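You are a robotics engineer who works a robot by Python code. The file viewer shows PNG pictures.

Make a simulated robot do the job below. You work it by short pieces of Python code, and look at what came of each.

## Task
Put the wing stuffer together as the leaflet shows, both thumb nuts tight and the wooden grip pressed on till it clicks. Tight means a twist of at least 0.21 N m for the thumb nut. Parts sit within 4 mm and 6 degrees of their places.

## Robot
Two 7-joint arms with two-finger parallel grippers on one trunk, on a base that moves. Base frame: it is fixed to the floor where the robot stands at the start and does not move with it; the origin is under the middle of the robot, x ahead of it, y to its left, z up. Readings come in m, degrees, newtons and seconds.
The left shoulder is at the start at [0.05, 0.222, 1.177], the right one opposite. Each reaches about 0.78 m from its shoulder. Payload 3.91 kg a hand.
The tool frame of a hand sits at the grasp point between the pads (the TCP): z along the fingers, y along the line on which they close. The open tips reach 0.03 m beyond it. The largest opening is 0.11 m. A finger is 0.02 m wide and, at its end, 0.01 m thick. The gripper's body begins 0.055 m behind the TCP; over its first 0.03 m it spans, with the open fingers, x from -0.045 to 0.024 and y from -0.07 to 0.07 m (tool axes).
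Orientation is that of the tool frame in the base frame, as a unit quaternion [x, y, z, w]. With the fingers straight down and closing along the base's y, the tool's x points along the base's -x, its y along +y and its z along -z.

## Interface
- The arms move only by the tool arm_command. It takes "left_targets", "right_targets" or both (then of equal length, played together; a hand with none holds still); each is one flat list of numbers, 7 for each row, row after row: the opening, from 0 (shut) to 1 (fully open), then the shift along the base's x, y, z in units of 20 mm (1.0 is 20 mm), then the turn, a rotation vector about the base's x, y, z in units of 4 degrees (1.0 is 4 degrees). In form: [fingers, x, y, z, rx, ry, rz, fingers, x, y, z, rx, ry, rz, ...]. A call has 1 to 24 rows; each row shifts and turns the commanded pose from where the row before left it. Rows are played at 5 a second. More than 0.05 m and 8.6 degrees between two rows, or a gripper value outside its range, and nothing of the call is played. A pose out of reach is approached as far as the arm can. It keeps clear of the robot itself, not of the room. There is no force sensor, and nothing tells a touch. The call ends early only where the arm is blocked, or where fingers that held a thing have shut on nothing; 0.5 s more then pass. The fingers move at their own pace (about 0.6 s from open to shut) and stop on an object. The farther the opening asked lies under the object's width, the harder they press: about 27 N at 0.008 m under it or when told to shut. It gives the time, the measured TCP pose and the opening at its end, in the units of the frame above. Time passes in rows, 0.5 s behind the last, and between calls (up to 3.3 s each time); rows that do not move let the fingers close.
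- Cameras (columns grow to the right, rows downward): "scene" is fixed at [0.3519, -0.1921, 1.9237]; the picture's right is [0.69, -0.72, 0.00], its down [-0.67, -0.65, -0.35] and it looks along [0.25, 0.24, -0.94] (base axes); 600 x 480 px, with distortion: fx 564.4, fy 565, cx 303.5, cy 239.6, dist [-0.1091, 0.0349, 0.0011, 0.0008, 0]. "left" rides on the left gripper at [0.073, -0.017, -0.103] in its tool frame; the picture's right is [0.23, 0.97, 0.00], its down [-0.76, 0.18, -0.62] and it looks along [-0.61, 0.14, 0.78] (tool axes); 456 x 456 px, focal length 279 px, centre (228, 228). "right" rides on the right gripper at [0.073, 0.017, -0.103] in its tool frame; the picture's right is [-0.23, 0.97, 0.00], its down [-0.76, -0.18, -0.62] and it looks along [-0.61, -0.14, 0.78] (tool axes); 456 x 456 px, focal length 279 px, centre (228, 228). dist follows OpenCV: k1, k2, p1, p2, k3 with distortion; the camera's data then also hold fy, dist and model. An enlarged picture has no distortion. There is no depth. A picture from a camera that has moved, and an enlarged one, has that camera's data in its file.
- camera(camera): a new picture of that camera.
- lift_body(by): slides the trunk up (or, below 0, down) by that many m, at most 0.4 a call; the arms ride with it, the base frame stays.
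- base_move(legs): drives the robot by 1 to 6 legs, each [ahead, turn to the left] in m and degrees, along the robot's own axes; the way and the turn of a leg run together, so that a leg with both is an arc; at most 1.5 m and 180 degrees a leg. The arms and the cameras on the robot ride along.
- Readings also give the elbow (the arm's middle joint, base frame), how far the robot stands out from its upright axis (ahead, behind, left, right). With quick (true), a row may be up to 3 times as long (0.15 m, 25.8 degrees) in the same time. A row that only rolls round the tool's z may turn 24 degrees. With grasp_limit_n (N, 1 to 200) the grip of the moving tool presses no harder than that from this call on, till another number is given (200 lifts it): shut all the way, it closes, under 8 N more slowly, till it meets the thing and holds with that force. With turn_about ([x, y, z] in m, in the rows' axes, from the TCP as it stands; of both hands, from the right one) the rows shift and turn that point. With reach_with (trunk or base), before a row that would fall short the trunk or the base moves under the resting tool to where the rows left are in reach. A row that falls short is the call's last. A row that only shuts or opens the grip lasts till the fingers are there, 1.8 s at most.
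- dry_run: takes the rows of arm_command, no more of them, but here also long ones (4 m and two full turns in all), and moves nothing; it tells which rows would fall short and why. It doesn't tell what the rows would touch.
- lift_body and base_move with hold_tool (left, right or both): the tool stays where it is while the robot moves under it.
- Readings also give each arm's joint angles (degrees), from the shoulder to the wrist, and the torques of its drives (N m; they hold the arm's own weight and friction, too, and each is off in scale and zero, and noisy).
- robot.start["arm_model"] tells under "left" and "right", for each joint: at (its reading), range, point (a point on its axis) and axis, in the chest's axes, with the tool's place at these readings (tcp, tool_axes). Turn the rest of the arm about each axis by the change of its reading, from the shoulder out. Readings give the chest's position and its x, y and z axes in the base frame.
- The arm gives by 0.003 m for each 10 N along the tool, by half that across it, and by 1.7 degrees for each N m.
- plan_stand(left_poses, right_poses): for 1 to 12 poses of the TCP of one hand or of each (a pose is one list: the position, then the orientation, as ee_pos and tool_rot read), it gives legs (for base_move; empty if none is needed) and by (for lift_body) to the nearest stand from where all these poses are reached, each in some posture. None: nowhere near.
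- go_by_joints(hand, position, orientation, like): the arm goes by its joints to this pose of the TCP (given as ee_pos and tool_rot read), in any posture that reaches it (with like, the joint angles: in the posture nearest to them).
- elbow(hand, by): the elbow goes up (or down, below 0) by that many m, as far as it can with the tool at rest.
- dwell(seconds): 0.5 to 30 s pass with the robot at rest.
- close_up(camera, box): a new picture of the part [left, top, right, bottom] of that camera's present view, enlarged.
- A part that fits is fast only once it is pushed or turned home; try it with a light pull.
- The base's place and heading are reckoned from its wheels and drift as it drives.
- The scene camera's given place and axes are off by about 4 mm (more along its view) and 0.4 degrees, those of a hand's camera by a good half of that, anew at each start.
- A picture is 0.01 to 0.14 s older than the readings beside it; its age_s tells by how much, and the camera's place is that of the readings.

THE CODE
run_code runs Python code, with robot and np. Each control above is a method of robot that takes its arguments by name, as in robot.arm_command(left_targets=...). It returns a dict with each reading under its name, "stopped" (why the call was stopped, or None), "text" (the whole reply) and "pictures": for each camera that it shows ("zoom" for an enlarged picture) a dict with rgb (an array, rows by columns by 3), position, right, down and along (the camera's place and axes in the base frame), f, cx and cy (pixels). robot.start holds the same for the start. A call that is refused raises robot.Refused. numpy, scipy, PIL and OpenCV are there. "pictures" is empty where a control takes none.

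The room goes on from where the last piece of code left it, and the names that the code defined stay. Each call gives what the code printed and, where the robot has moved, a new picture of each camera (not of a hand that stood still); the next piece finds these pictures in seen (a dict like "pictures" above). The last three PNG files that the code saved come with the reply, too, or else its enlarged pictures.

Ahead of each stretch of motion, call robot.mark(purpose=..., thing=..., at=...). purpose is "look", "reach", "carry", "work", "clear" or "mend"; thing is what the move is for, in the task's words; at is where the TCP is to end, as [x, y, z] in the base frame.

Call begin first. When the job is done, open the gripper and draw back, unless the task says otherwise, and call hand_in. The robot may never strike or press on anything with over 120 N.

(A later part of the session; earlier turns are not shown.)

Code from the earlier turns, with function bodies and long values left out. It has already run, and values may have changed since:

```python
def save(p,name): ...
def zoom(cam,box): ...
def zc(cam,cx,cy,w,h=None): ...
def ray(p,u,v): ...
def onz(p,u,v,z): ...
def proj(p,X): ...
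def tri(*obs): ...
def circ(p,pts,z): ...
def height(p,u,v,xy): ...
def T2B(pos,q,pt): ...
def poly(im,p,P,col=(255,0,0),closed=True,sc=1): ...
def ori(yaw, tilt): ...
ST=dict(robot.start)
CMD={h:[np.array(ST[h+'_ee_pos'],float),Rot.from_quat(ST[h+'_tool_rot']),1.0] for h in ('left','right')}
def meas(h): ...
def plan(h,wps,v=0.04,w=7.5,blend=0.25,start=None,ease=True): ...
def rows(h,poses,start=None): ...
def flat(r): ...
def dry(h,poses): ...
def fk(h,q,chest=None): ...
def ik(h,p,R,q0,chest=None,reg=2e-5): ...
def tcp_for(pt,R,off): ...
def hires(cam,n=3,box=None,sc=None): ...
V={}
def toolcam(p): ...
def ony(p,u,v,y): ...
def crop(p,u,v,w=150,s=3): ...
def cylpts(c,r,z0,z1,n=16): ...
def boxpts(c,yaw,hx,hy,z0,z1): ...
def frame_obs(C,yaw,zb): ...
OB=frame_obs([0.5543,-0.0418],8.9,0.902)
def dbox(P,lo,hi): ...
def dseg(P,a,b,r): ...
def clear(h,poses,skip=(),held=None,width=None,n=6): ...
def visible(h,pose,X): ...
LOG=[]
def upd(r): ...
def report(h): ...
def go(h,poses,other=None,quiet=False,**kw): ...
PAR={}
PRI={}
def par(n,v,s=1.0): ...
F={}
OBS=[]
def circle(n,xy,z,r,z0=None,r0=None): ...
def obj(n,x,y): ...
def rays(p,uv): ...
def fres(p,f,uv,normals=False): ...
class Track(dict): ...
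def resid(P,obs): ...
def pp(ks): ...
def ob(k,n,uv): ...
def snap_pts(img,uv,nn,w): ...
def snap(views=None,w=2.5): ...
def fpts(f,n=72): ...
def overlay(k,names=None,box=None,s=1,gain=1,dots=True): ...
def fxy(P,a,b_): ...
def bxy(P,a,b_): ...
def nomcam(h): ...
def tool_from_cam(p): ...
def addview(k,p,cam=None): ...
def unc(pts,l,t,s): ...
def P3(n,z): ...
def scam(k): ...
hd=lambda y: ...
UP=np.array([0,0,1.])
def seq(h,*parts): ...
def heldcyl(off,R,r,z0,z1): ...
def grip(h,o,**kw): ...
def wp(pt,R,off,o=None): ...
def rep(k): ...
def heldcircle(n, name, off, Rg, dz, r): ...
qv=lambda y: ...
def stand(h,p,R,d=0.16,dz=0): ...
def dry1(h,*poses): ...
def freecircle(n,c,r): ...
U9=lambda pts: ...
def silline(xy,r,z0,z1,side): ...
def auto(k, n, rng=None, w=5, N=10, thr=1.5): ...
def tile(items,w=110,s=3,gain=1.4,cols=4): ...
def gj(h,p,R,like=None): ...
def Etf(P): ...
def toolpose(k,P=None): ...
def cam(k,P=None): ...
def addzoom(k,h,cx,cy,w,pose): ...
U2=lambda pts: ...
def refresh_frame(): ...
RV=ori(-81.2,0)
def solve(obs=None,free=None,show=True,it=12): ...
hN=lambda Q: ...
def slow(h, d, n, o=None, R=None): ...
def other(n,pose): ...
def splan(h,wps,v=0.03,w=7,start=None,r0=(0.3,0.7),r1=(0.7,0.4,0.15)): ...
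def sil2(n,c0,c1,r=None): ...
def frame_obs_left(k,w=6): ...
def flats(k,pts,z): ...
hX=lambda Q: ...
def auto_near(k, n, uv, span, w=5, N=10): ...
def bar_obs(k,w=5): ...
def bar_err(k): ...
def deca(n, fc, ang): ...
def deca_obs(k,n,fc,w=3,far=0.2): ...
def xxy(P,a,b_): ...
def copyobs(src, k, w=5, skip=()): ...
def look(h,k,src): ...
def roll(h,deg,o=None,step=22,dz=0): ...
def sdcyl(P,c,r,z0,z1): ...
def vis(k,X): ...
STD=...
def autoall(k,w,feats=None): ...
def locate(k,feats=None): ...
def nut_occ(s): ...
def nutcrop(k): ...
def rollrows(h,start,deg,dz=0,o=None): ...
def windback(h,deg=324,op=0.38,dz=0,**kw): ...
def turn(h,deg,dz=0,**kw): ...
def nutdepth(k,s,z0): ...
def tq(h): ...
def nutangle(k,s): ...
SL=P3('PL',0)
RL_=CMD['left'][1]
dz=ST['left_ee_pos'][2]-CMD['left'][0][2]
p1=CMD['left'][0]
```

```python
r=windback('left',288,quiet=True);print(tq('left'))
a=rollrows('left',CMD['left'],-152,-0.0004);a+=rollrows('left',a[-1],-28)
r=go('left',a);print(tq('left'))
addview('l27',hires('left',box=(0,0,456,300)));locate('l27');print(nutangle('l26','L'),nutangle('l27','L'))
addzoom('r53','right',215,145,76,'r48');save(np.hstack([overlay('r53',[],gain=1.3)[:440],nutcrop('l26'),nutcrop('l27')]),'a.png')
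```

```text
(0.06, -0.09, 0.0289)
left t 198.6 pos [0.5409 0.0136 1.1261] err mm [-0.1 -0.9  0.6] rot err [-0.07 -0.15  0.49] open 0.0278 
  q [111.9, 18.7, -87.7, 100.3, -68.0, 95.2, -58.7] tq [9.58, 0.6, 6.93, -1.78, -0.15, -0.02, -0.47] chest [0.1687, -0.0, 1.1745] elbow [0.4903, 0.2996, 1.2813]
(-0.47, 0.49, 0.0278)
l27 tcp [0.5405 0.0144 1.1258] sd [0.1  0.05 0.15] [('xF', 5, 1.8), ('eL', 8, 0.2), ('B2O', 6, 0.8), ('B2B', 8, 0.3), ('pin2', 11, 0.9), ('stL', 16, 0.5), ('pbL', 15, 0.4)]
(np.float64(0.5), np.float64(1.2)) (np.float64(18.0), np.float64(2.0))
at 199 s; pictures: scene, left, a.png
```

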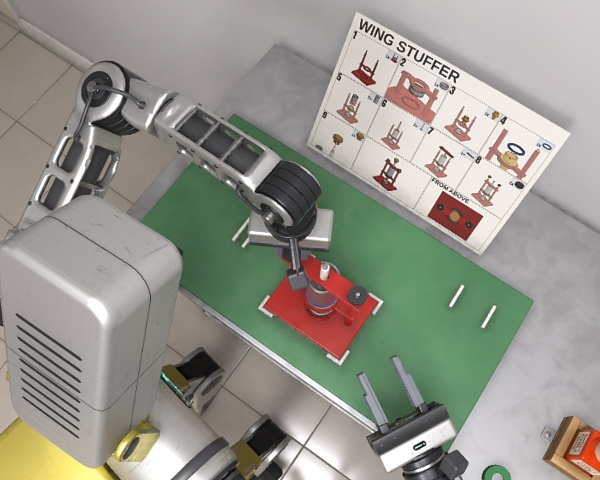

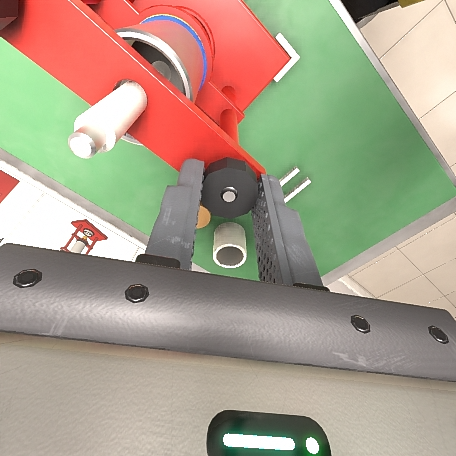

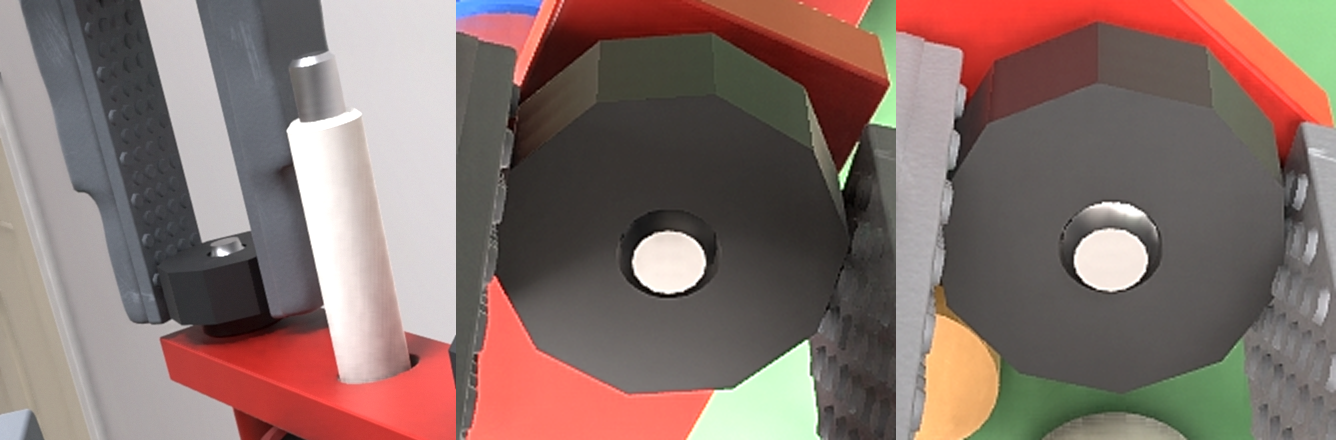

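```python
OBS[:]=[o for o in OBS if 'nhl' not in o[1]]
circle('grpE','grp','zgrpE','rgrp',0.921);circle('grpU','grp','zgrpU','rgrp',0.909);circle('grpB','grp','zm','rstem',None,0.012)
for k in ('r10a','r7'):
    auto(k,'grpE',[(-70,70)],5);auto(k,'grpU',[(-70,70)],7);auto(k,'grpB',[(-70,70)],6)
solve(show=False);pp(['grpx','grpy','zgrp','zgrpE','zgrpU','rgrp','rstem','zm'])
save(tile([('r10a',['grpU','grpE','grpB']),('r7',['grpU','grpE','grpB'])],240,2,1.2),'b.png')
OB['nutL']=cylpts(SL,0.015,1.092,1.108)
p0,R0,_=CMD['left'];st=(p0,R0,0.38);RG=ori(-95,0);gG=P3('grp',0.9355)
up=splan('left',[(p0+0.038*UP,),([0.62,0.08,1.15],ori(-115,0),0.45),(gG+0.09*UP,RG,0.54),(gG+0.025*UP,)],v=0.03,start=st)
cl=clear('left',up+plan('left',[(gG,)],start=up[-1]));print(len(up),cl);d1=dry('left',up+plan('left',[(gG,)],start=up[-1]));print(d1)
assert d1.startswith('every') and cl[0][0][0]>0.004
robot.mark(purpose='clear',thing='left thumb nut',at=list(map(float,p0+0.038*UP)))
r=grip('left',0.38,quiet=True);assert ST['left_opening']>0.038
robot.mark(purpose='reach',thing='wooden grip',at=list(map(float,gG)))
r=go('left',up)
addview('l28',hires('left',box=(0,0,456,300)));save(overlay('l28',['grpE','grpU','eL','eFar']),'a.png')
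addzoom('r54','right',228,140,76,'r48');save(overlay('r54',['pin2','stL'],s=1.5,gain=1.2),'c.png')
```

```text
grpx=669.8(0.1)  grpy=104.7(0.2)  zgrp=920.7(0.3)  zgrpE=920.8(0.3)  zgrpU=909.8(0.3)  rgrp=20.0(0.1)  rstem=13.0(0.2)  zm=894.7(0.2)
15 [((0.0058, 0), ('nutL', 'finger')), ((0.0091, 16), ('grip', 'finger')), ((0.0125, 0), ('bar', 'finger')), ((0.0151, 0), ('plunger', 'finger')), ((0.0166, 0), ('postL', 'finger')), ((0.0217, 0), ('barrel', 'finger'))]
every row is in reach
left t 202.4 pos [0.6646 0.1041 0.9618] err mm [-5.2 -0.6  1.3] rot err [ 0.32 -0.18 -0.03] open 0.0594 
  q [96.6, 25.7, -104.2, 84.6, -83.1, 79.5, -37.2] tq [11.59, -0.85, 6.55, -0.63, -0.08, -0.08, 0.07] chest [0.1693, -0.0, 1.1747] elbow [0.498, 0.3328, 1.2036]
at 202 s; pictures: scene, left, b.png, a.png, c.png
```

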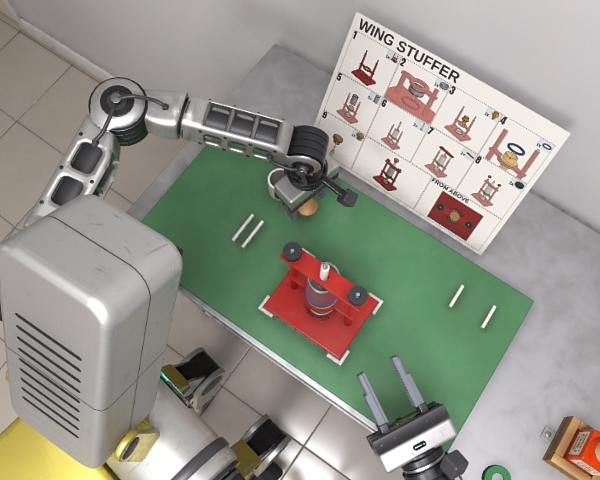

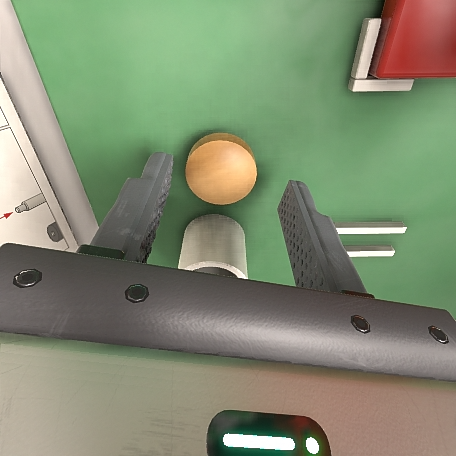

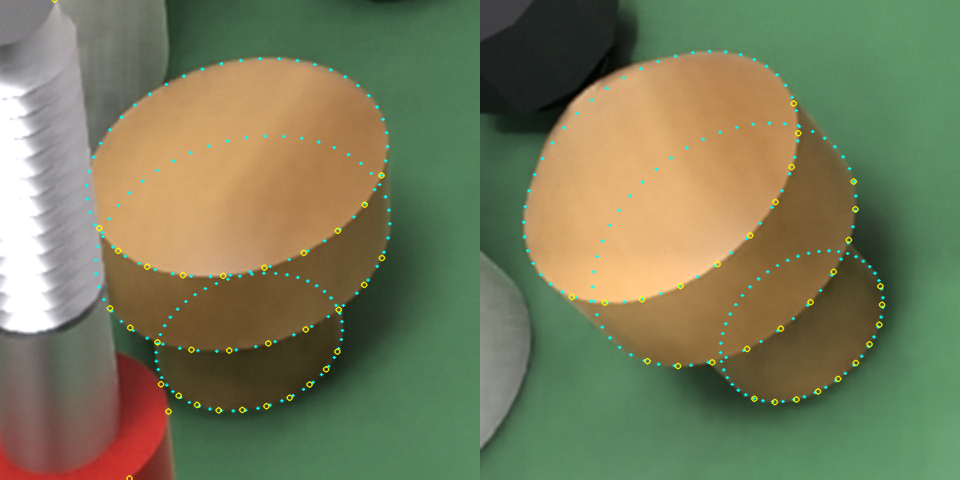

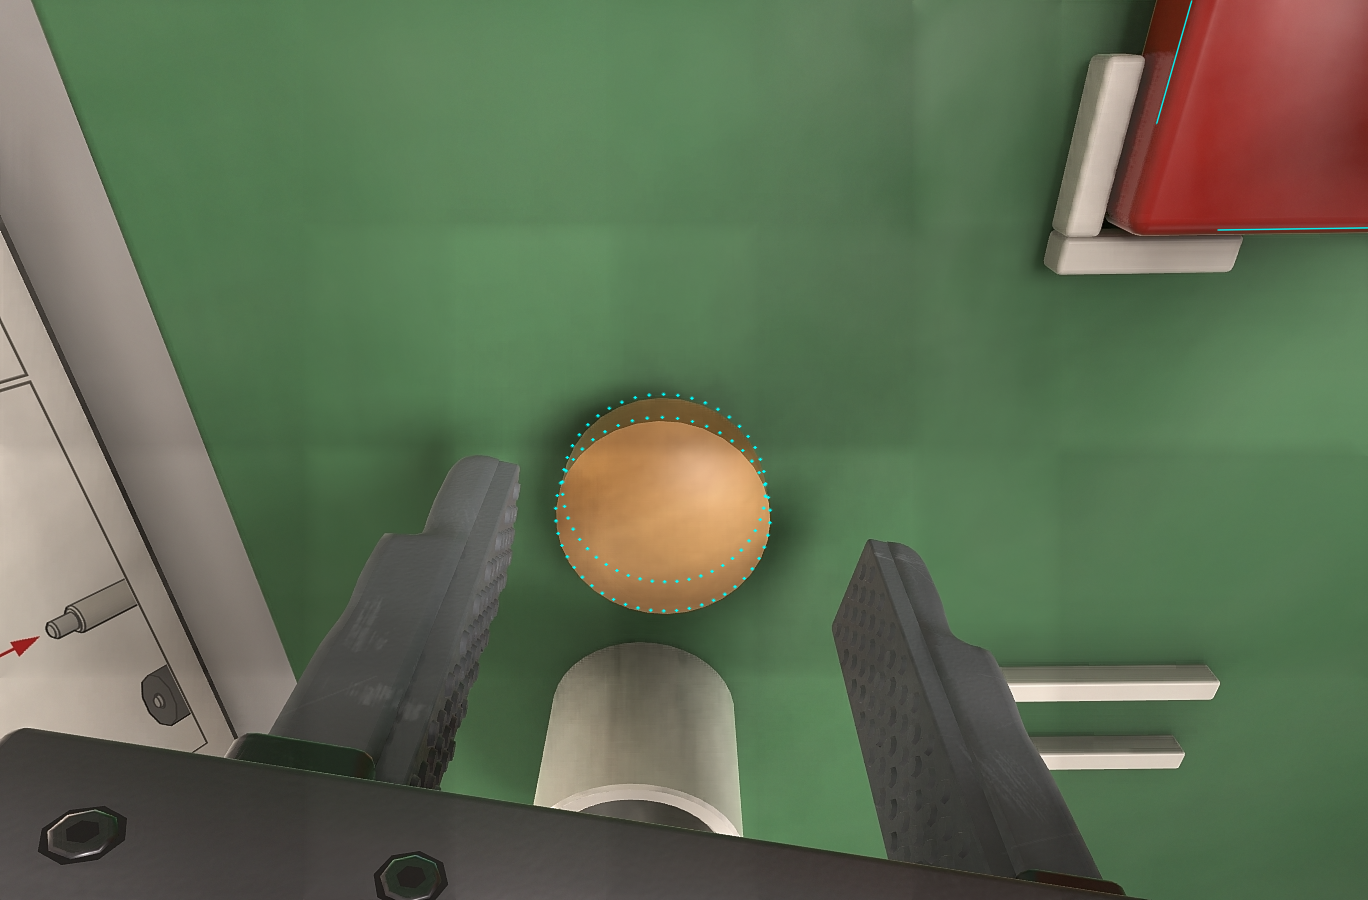

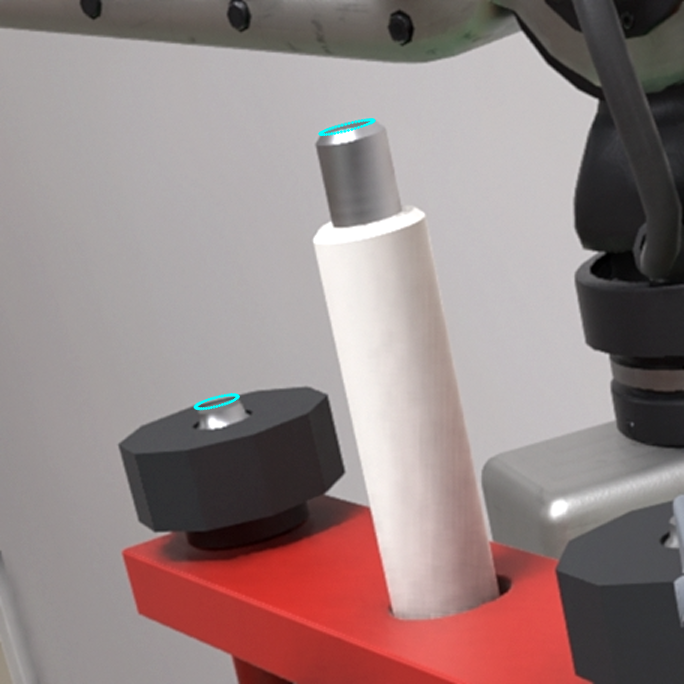

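```python
auto('l28','grpE',None,5,16);auto('l28','grpU',[(-60,60)],5);solve(show=False);rep('l28');print(V['l28']['dp'])
r=go('left',slow('left',[0.001,0,-0.010],4))
a,_=meas('left');e=a-P3('grp',0.9355);print(e)
corr=np.array([-e[0] if abs(e[0])>0.002 else 0,0,-e[2]+0.0005])
r=go('left',slow('left',corr,5))
addview('l29',hires('left',box=(0,0,456,300)));auto('l29','grpE',None,7,16);auto('l29','grpU',[(-60,60)],6);solve(show=False);rep('l29')
a,R=toolpose('l29');print('grip in tool',R.T@(F['grpE'](PAR)[1]-a));save(overlay('l29',['grpE','grpU'],(400,330,1000,760),1.5),'a.png')
```

```text
l28 true-cmd [-4.3 -1.   0.6] true-read [ 0.9 -0.4 -0.7] true-cam [-0.5 -0.7  0.3]
[ 0.0015  0.0003 -0.001 ]
left t 203.5 pos [0.6699 0.1039 0.9514] err mm [-0.9 -0.8  0.9] rot err [ 0.32 -0.18 -0.03] open 0.0594 
  q [95.5, 25.1, -104.6, 83.0, -83.8, 78.6, -38.0] tq [11.52, -0.35, 6.75, -0.49, 0.03, -0.03, -0.01] chest [0.1692, -0.0, 1.1747] elbow [0.498, 0.3279, 1.1961]
[ 0.0001 -0.0009  0.0159]
left t 204.7 pos [0.6702 0.1044 0.9351] err mm [-0.6 -0.3  0. ] rot err [ 0.32 -0.18 -0.03] open 0.0594 
  q [93.8, 24.8, -105.2, 82.6, -84.9, 77.1, -37.9] tq [11.49, -0.47, 6.24, -0.26, -0.08, -0.08, 0.04] chest [0.1692, -0.0, 1.1747] elbow [0.4989, 0.3249, 1.1917]
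l29 true-cmd [-1.1 -1.4 -0.5] true-read [-0.5 -1.1 -0.5] true-cam [0.5 0.6 0.4]
grip in tool [-0.0014  0.0001  0.0138]
at 205 s; pictures: scene, left, a.png
```

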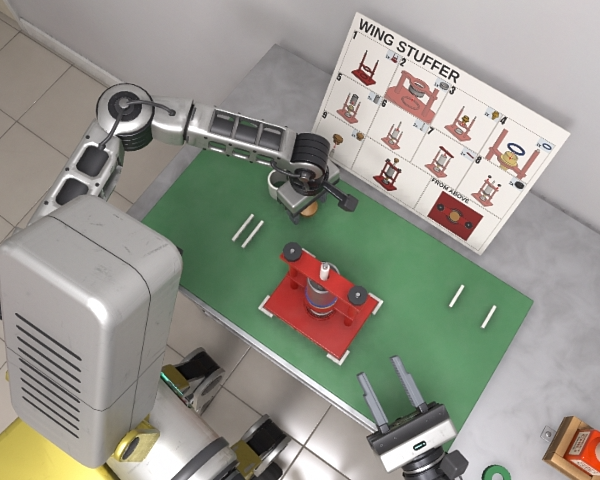

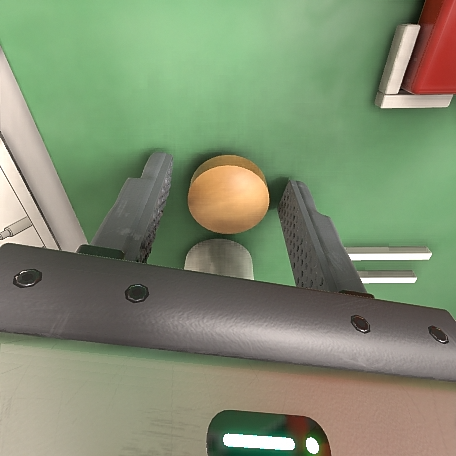

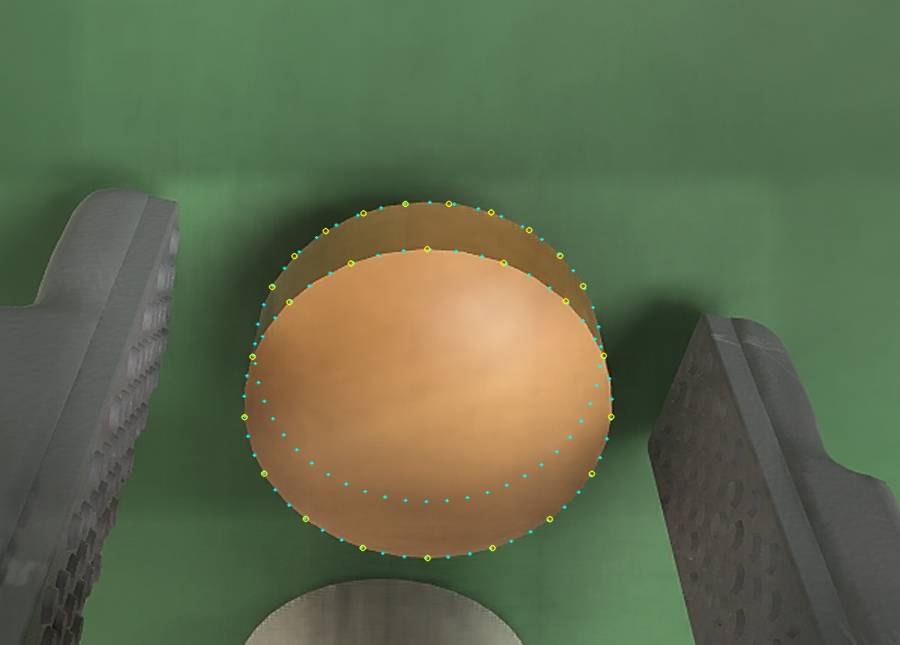

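```python
r=grip('left',0.0);assert 0.036<ST['left_opening']<0.041
offG=np.array([-0.0012,0,0.0399]);RG2=ori(-105,0);PN=np.array([PAR['pin2_0'],PAR['pin2_1'],0]);p0=CMD['left'][0];bias=np.array([0.0007,0.0005,0])
hov=tcp_for(PN+bias+1.152*UP,RG2,offG)
car=splan('left',[(p0+0.07*UP,),(hov+[0.045,0.02,0.018],RG2),(hov+0.02*UP,),(hov,)],v=0.026,r1=(0.7,0.45,0.25,0.12,0.05))
hG=lambda Q:np.minimum(heldcyl(offG,RV,0.013,0,0.026)(Q),heldcyl(offG,RV,0.02,0.015,0.026)(Q))
cl=clear('left',car,held=hG,width=0.04,skip=['grip']);print(len(car),cl);d1=dry('left',car);print(d1)
assert d1.startswith('every') and cl[0][0][0]>0.003
robot.mark(purpose='carry',thing='wooden grip',at=list(map(float,hov-0.012*UP)))
r=go('left',car)
heldcircle('hgE','hg',[-0.0012,0,0.0138],ori(0,0),0.0,'rgrp');PRI['hg2']=(-0.0138,0.0005)
heldcircle('hgU','hg',None,ori(0,0),lambda P:P['zgrpU']-P['zgrpE'],'rgrp');heldcircle('hgB','hg',None,ori(0,0),lambda P:P['zm']-P['zgrpE'],'rstem')
addview('l30',hires('left',box=(0,0,456,300)));EXTRA=[nut_occ('R'),nut_occ('L'),lambda P:sdcyl(P,PN,0.022,1.148,1.183)]
STD.pop('pin2');locate('l30');auto('l30','hgE',None,4,16);auto('l30','hgU',[(-60,60)],4)
solve(show=False);rep('l30');print(F['hgB'](PAR,'l30')[1]-F['pin2'](PAR)[1])
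save(overlay('l30',['stL','stR','eFar','eL','eR','xF','xN','xL','xR','B2O','hgE','hgU']),'a.png')
addview('r55',hires('right',box=(150,50,310,280),sc=6));save(overlay('r55',['stL','stR','pin2','B2B']+[other(n,'l30') for n in ('hgE','hgU','hgB')]),'b.png')
```

```text
left t 205.7 pos [0.6702 0.1043 0.935 ] err mm [-0.6 -0.4 -0.1] rot err [ 0.32 -0.18 -0.03] open 0.0384 
  q [93.8, 24.8, -105.2, 82.6, -85.0, 77.1, -37.9] tq [11.65, -0.53, 6.57, -0.35, -0.03, -0.05, 0.04] chest [0.1692, -0.0, 1.1747] elbow [0.4989, 0.3249, 1.1917]
20 [((0.005, 19), ('plunger', 'held')), ((0.0192, 19), ('plunger', 'finger')), ((0.0254, 0), ('cup', 'held')), ((0.0326, 10), ('nutL', 'finger')), ((0.0347, 0), ('cup', 'finger')), ((0.0373, 6), ('nutL', 'body'))]
every row is in reach
left t 210.0 pos [ 0.5484 -0.0485  1.1921] err mm [-1.1 -2.1  0.2] rot err [ 0.3  -0.2  -0.02] open 0.0384 
  q [120.4, 4.8, -87.4, 80.5, -60.8, 99.6, -25.7] tq [9.41, 1.51, 5.63, -1.66, -0.07, -0.07, 0.07] chest [0.1689, -0.0009, 1.1744] elbow [0.4762, 0.2204, 1.325]
l30 tcp [ 0.5483 -0.0483  1.1921] sd [0.12 0.13 0.42] [('xF', 5, 0.2), ('eFar', 16, 0.3), ('eL', 3, 0.2), ('B2O', 8, 0.3), ('stR', 16, 0.2)]
l30 true-cmd [-1.2 -1.9  0.2] true-read [-0.1  0.2  0. ] true-cam [ 0.2  0.6 -0. ]
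[-0.0003 -0.001   0.0057]
at 210 s; pictures: scene, left, a.png, b.png
```

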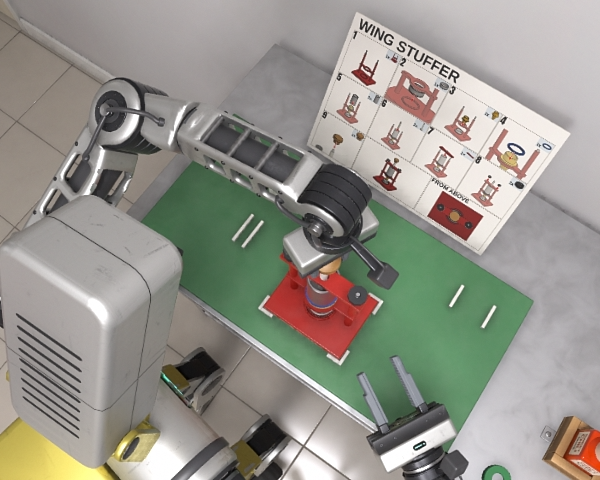

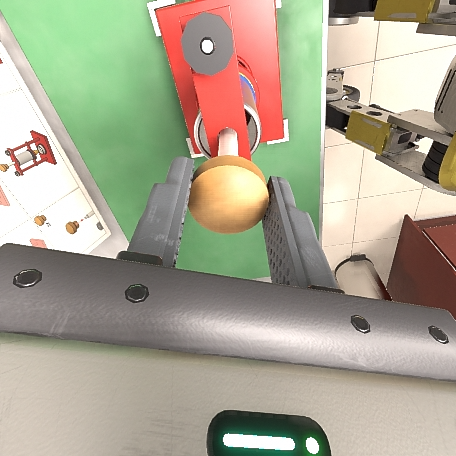

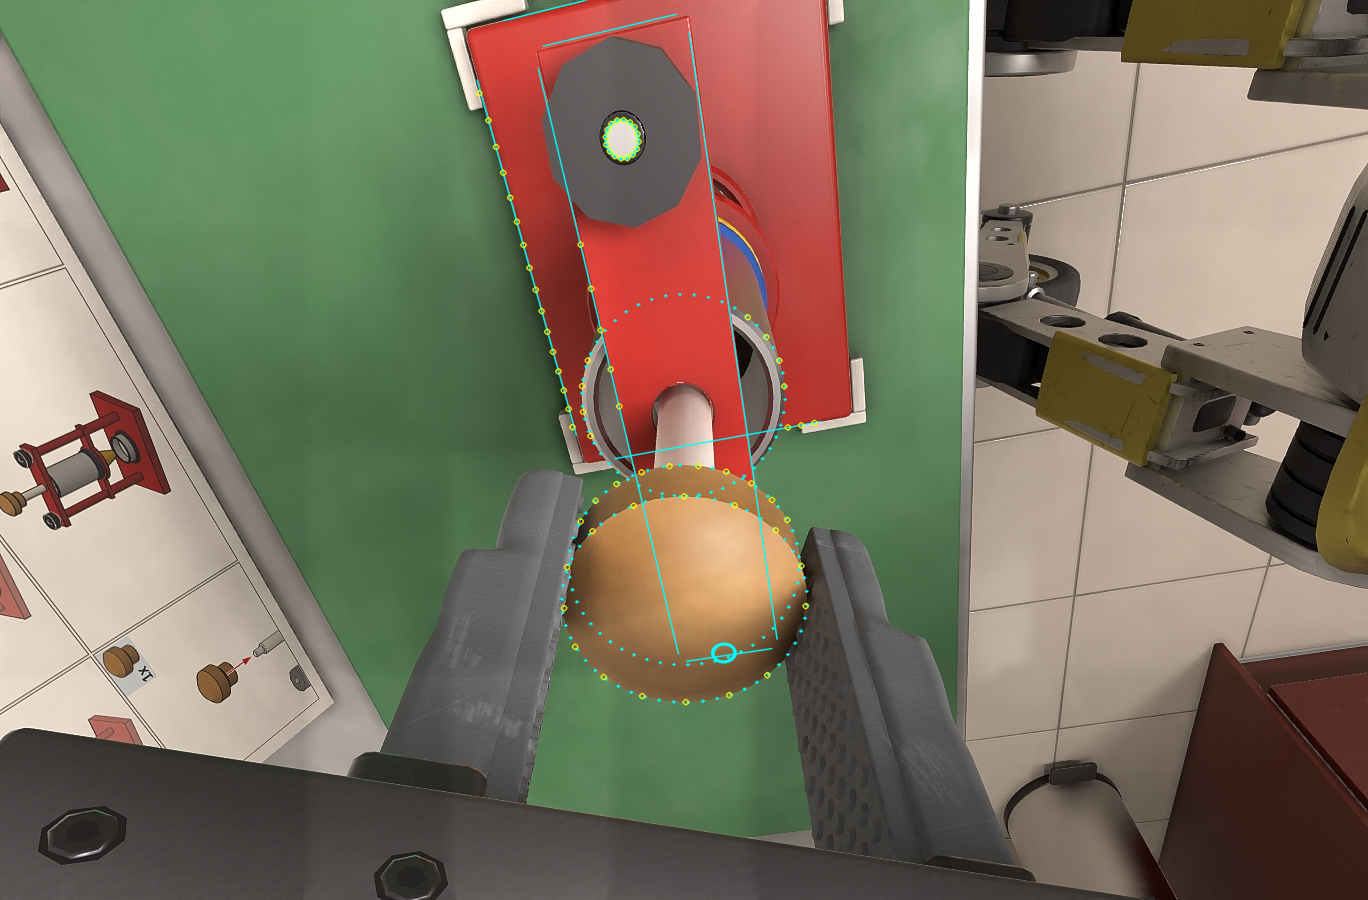

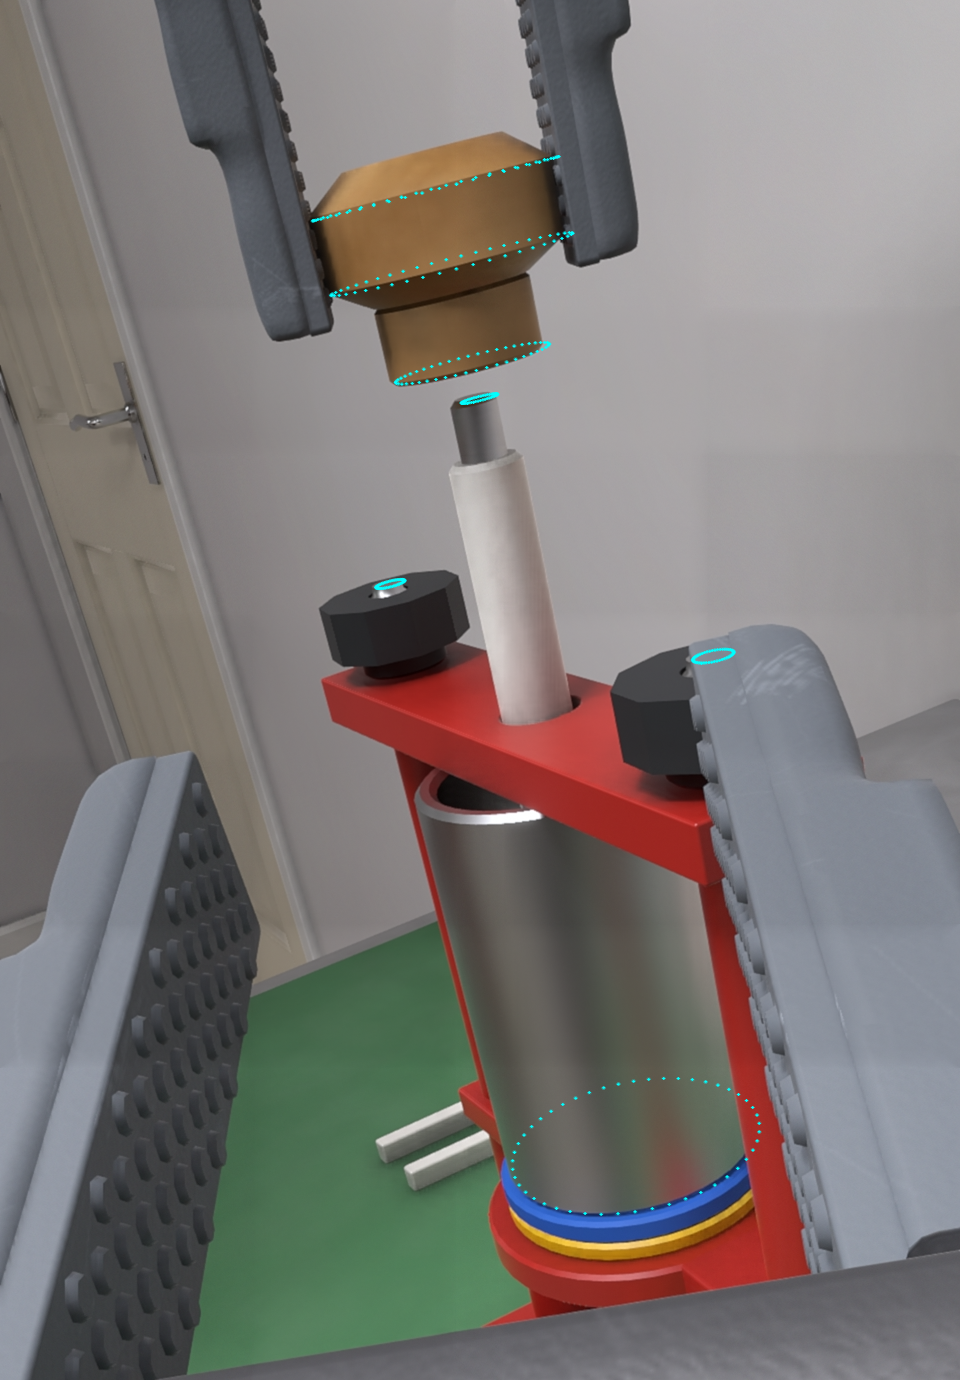

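```python
p1=CMD['left'][0]+[0.0002,0.0006,0]
r=go('left',[(p1-d*UP,RG2,0.0) for d in (0.001,0.003,0.005,0.0075,0.010,0.012,0.013)])
addzoom('r56','right',230,110,76,'r55');save(overlay('r56',['pin2'],s=1.5,gain=1.2),'a.png')
```

```text
left t 211.9 pos [ 0.5496 -0.0456  1.1788] err mm [-0.1  0.2 -0.1] rot err [ 0.14 -0.18 -0.02] open 0.0384 
  q [119.2, 5.6, -88.1, 82.4, -61.8, 98.2, -25.2] tq [9.77, 1.65, 5.91, -1.43, 0.0, -0.05, 0.12] chest [0.169, -0.0008, 1.1743] elbow [0.4802, 0.2269, 1.3186]
at 212 s; pictures: scene, left, a.png
```

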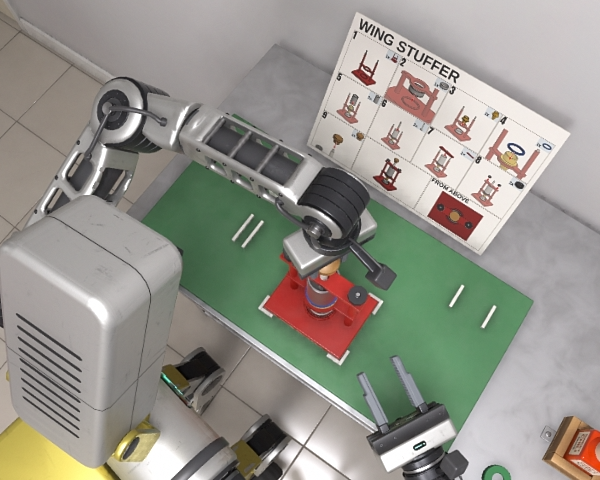

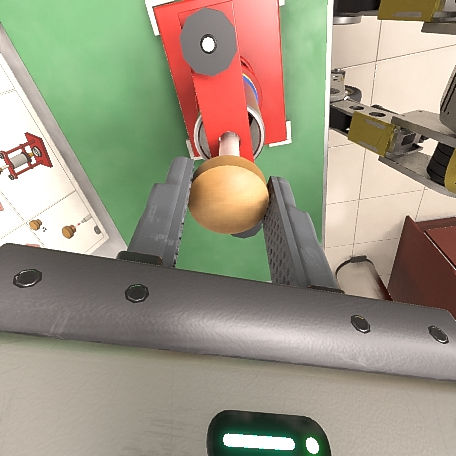

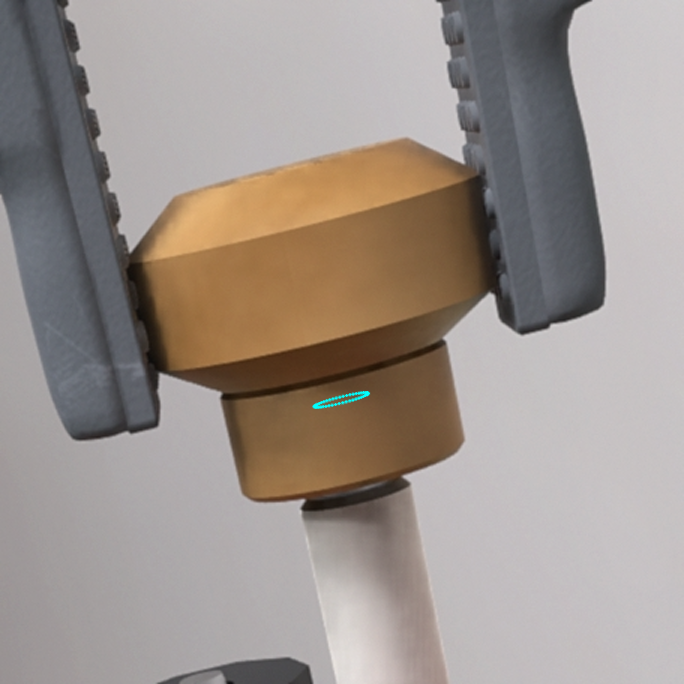

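```python
p1=CMD['left'][0].copy();zfree=p1[2]
robot.mark(purpose='work',thing='wooden grip',at=list(map(float,p1-0.003*UP)))
r=go('left',[(p1-d*UP,RG2,0.0) for d in (0.002,0.004,0.006,0.008,0.0095,0.0105)])
addzoom('r57','right',230,110,76,'r55');addview('l31',hires('left',box=(0,0,456,300)))
save(np.hstack([overlay(k,['pin2'],s=1.5,gain=1.2) for k in ('r56','r57')]),'a.png');save(overlay('l31',['hgE','hgU','stR'],(450,0,950,760)),'b.png')
```

```text
left t 213.3 pos [ 0.5471 -0.0464  1.1786] err mm [-2.6 -0.6 10.2] rot err [-0.13 -0.39  0.21] open 0.0384 
  q [119.0, 5.9, -88.0, 83.4, -62.1, 97.6, -24.6] tq [5.17, 0.0, 0.34, 0.46, 0.28, 0.08, 0.08] chest [0.1689, 0.0003, 1.1754] elbow [0.4805, 0.2292, 1.3213]
at 213 s; pictures: scene, a.png, b.png
```

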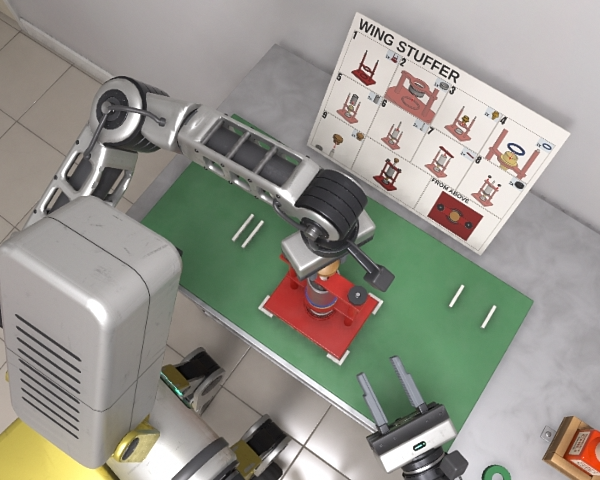

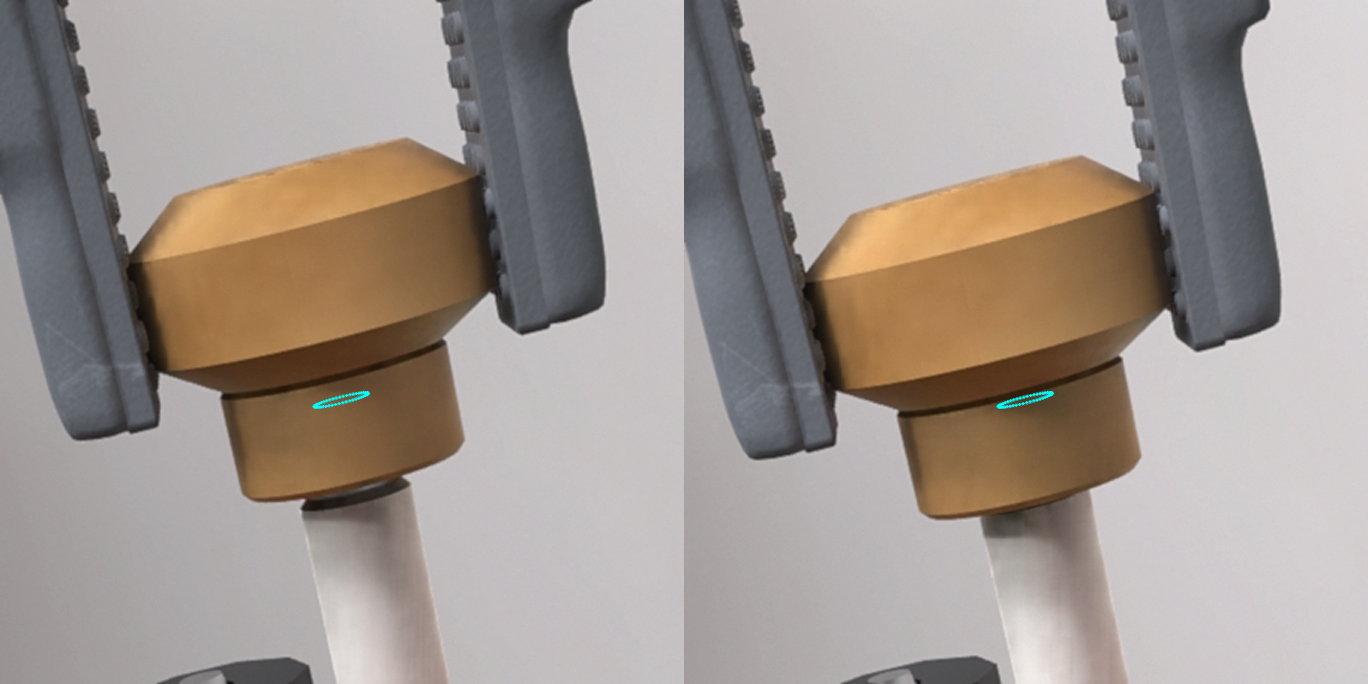

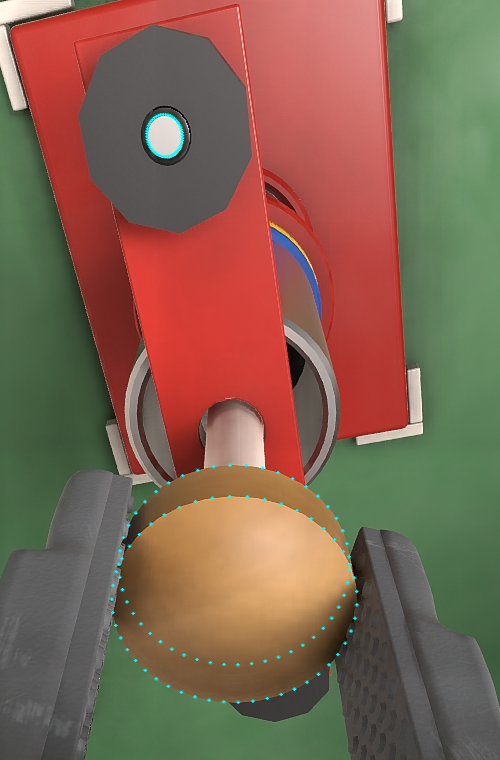

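```python
locate('r55',{'B2B':(-60,60),'xF':None,'B2O':(-110,110)});ob('r55','stL',[(375,587),(406,580),(391,579),(391,589)]);solve([o for o in OBS if o[0]=='r55'],free=[f'r55_{a}{i}' for a in 'tr' for i in range(3)],show=False)
def hz(k,a,b_,s=1): 
    u=np.mean(unc([a,b_],0,0,s),0);return round(height(cam(k),*u,PN[:2])[0],4)
print('rod edge r55',hz('r55',(449,473),(524,456)),'pin top',hz('r55',(457,402),(493,394)),'stem bottom',hz('r55',(391,380),(543,345)),'head lower edge',hz('r55',(329,295),(568,235)))
print('r56 rod edge',hz('r56',(301,510),(411,486),1.5),'stem bottom',hz('r56',(243,494),(464,440),1.5),'neck',hz('r56',(221,396),(445,342),1.5))
print('r57 stem bottom',hz('r57',(919-684,512),(1140-684,457),1.5),'neck',hz('r57',(897-684,414),(1122-684,359),1.5))
save(np.hstack([overlay('r54',[],(180,60,310,190),5,1.1),overlay('r56',[],(170,260,300,390),5,1.3)]),'a.png');save(overlay('r57',[],(140,260,320,390),5,1.4),'b.png')
```

```text
r55 tcp [ 0.4862 -0.2207  1.1255] sd [0.27 0.37 0.25] [('B2B', 5, 1.0), ('B2O', 8, 0.3)]
rod edge r55 1.1355 pin top 1.1462 stem bottom 1.1519 head lower edge 1.1668
r56 rod edge 1.1355 stem bottom 1.1388 neck 1.1494
r57 stem bottom 1.1372 neck 1.1478
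at 213 s; pictures: a.png, b.png
```

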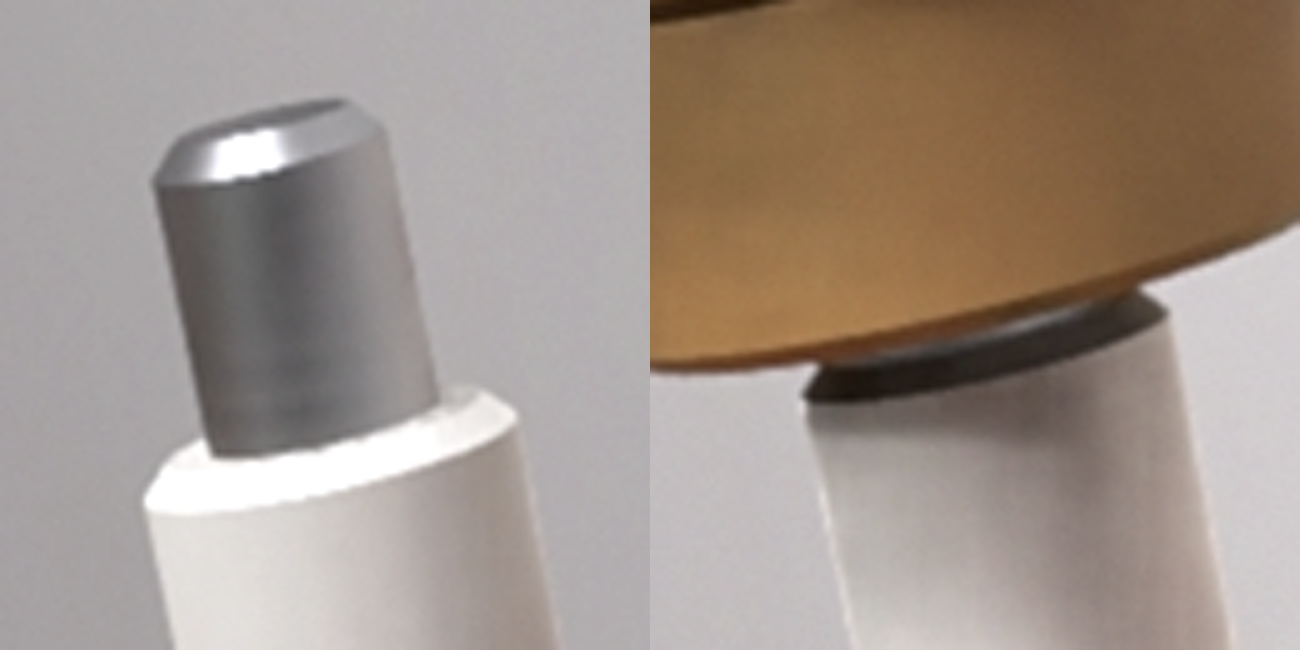

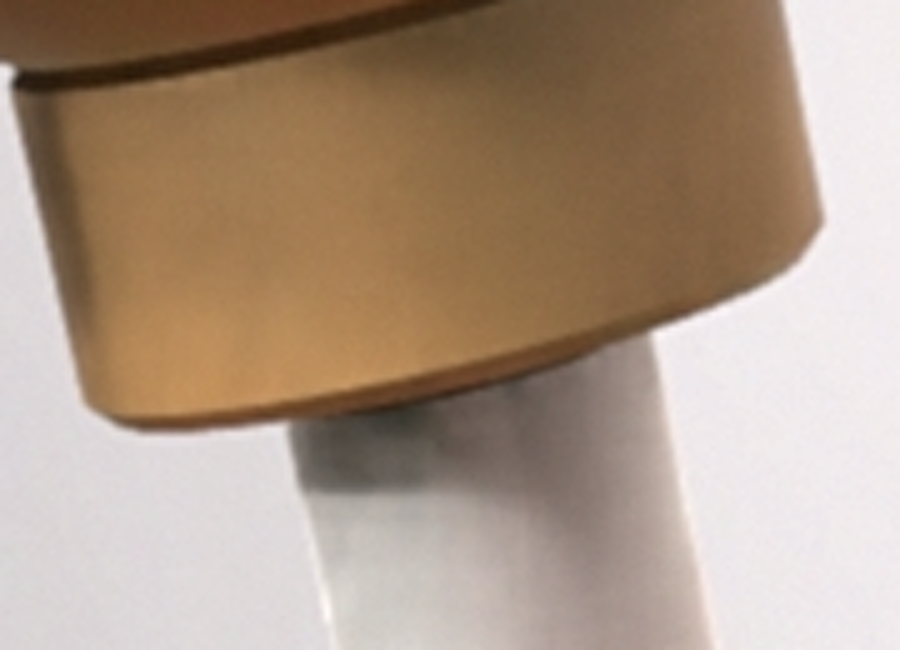

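```python
robot.mark(purpose='work',thing='wooden grip',at=[0.549,-0.046,1.176])
go('left',slow('left',[0,0,-0.005],4))
print(ST['left_joint torques'],ST['left_opening'],ST['left_ee_pos'])
addzoom('r58','right',230,110,76,'r55')
```

```text
left t 214.4 pos [ 0.5471 -0.0459  1.1742] err mm [-2.6 -0.1 10.8] rot err [-0.15 -0.55  0.3 ] open 0.0384 
  q [118.7, 5.9, -88.2, 83.7, -62.5, 97.2, -24.3] tq [3.79, -0.8, -0.77, 0.58, 0.13, -0.17, -0.05] chest [0.1685, 0.0006, 1.1753] elbow [0.4841, 0.2299, 1.3183]
[3.79, -0.8, -0.77, 0.58, 0.13, -0.17, -0.05] 0.0384 [0.5471, -0.0459, 1.1742]
at 214 s; pictures: scene, left, 1235_zoom.png
```

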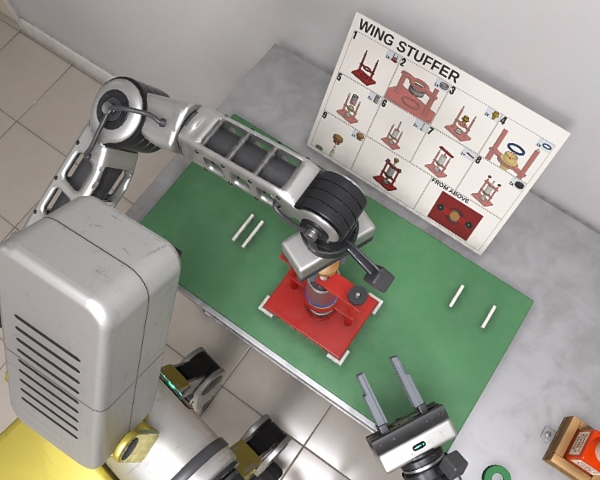

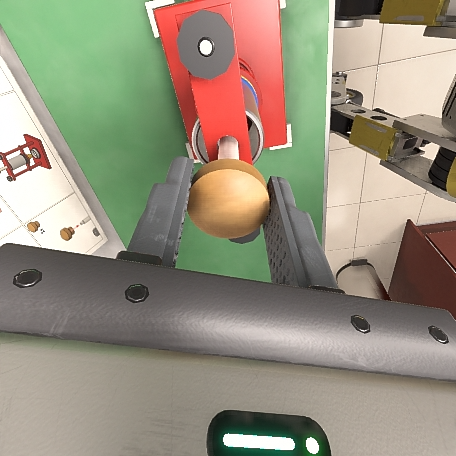

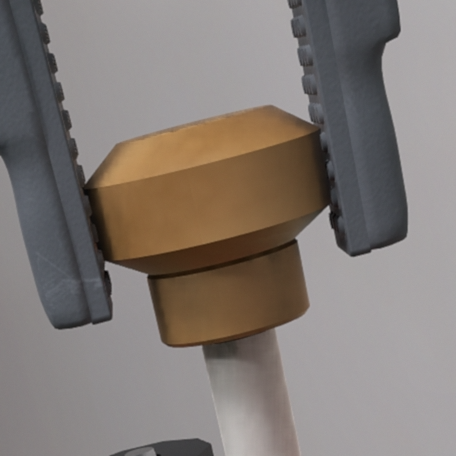

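```python
im=np.hstack([V[k]['rgb'] for k in ('r56','r57','r58')])
save(im,'a.png')
for l in LOG[-8:]:
    print(l[0],np.round(l[1][0],4),l[1][2],l[2]['t'],l[2]['left_ee_pos'],l[2]['left_opening'],l[2]['left_joint torques'])
```

```text
left [0.6698 0.1047 0.9605] 0.54 202.4 [0.6646, 0.1041, 0.9618] 0.0594 [11.59, -0.85, 6.55, -0.63, -0.08, -0.08, 0.07]
left [0.6708 0.1047 0.9505] 0.54 203.5 [0.6699, 0.1039, 0.9514] 0.0594 [11.52, -0.35, 6.75, -0.49, 0.03, -0.03, -0.01]
left [0.6708 0.1047 0.9351] 0.54 204.7 [0.6702, 0.1044, 0.9351] 0.0594 [11.49, -0.47, 6.24, -0.26, -0.08, -0.08, 0.04]
left [0.6708 0.1047 0.9351] 0.0 205.7 [0.6702, 0.1043, 0.935] 0.0384 [11.65, -0.53, 6.57, -0.35, -0.03, -0.05, 0.04]
left [ 0.5495 -0.0464  1.1919] 0.0 210.0 [0.5484, -0.0485, 1.1921] 0.0384 [9.41, 1.51, 5.63, -1.66, -0.07, -0.07, 0.07]
left [ 0.5497 -0.0458  1.1789] 0.0 211.9 [0.5496, -0.0456, 1.1788] 0.0384 [9.77, 1.65, 5.91, -1.43, 0.0, -0.05, 0.12]
left [ 0.5497 -0.0458  1.1684] 0.0 213.3 [0.5471, -0.0464, 1.1786] 0.0384 [5.17, 0.0, 0.34, 0.46, 0.28, 0.08, 0.08]
left [ 0.5497 -0.0458  1.1634] 0.0 214.4 [0.5471, -0.0459, 1.1742] 0.0384 [3.79, -0.8, -0.77, 0.58, 0.13, -0.17, -0.05]
at 214 s; pictures: a.png
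```

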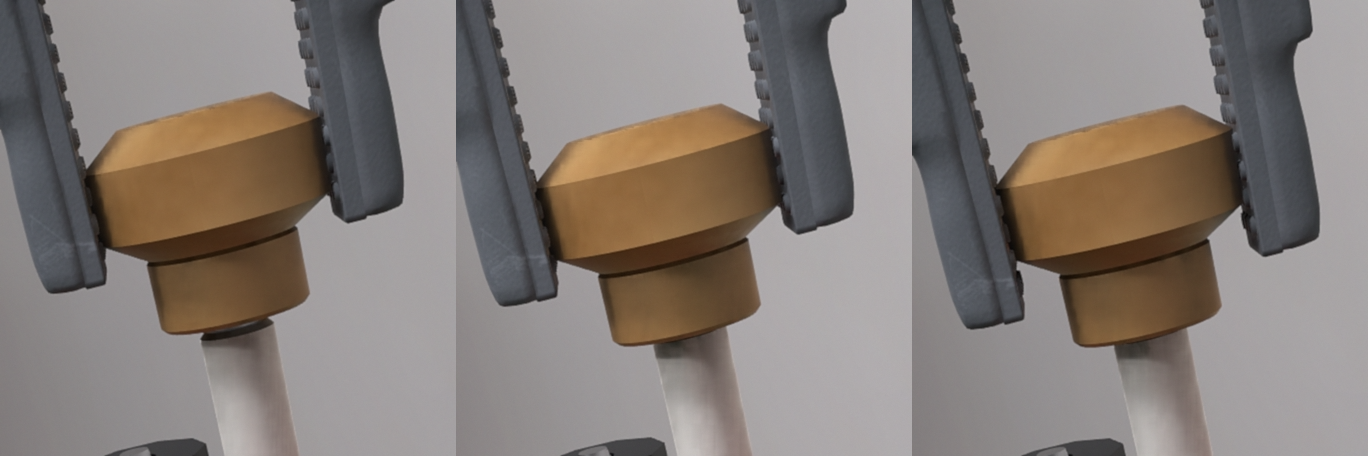

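```python
robot.mark(purpose='work',thing='wooden grip',at=[0.549,-0.046,1.178])
p=CMD['left'][0]
go('left',slow('left',[-0.0005,0,1.178-p[2]],6))
addzoom('r59','right',230,110,76,'r55')
im=np.hstack([V[k]['rgb'] for k in ('r56','r58','r59')])
save(im,'a.png')
```

```text
left t 215.8 pos [ 0.548  -0.0465  1.1782] err mm [-1.2 -0.7  0.2] rot err [ 0.05 -0.25 -0.11] open 0.0385 
  q [119.0, 5.6, -87.9, 82.9, -61.9, 98.1, -24.8] tq [10.25, 1.62, 5.89, -1.98, 0.01, 0.14, -0.04] chest [0.1694, 0.0002, 1.1744] elbow [0.4809, 0.2289, 1.3164]
at 216 s; pictures: scene, left, a.png
```

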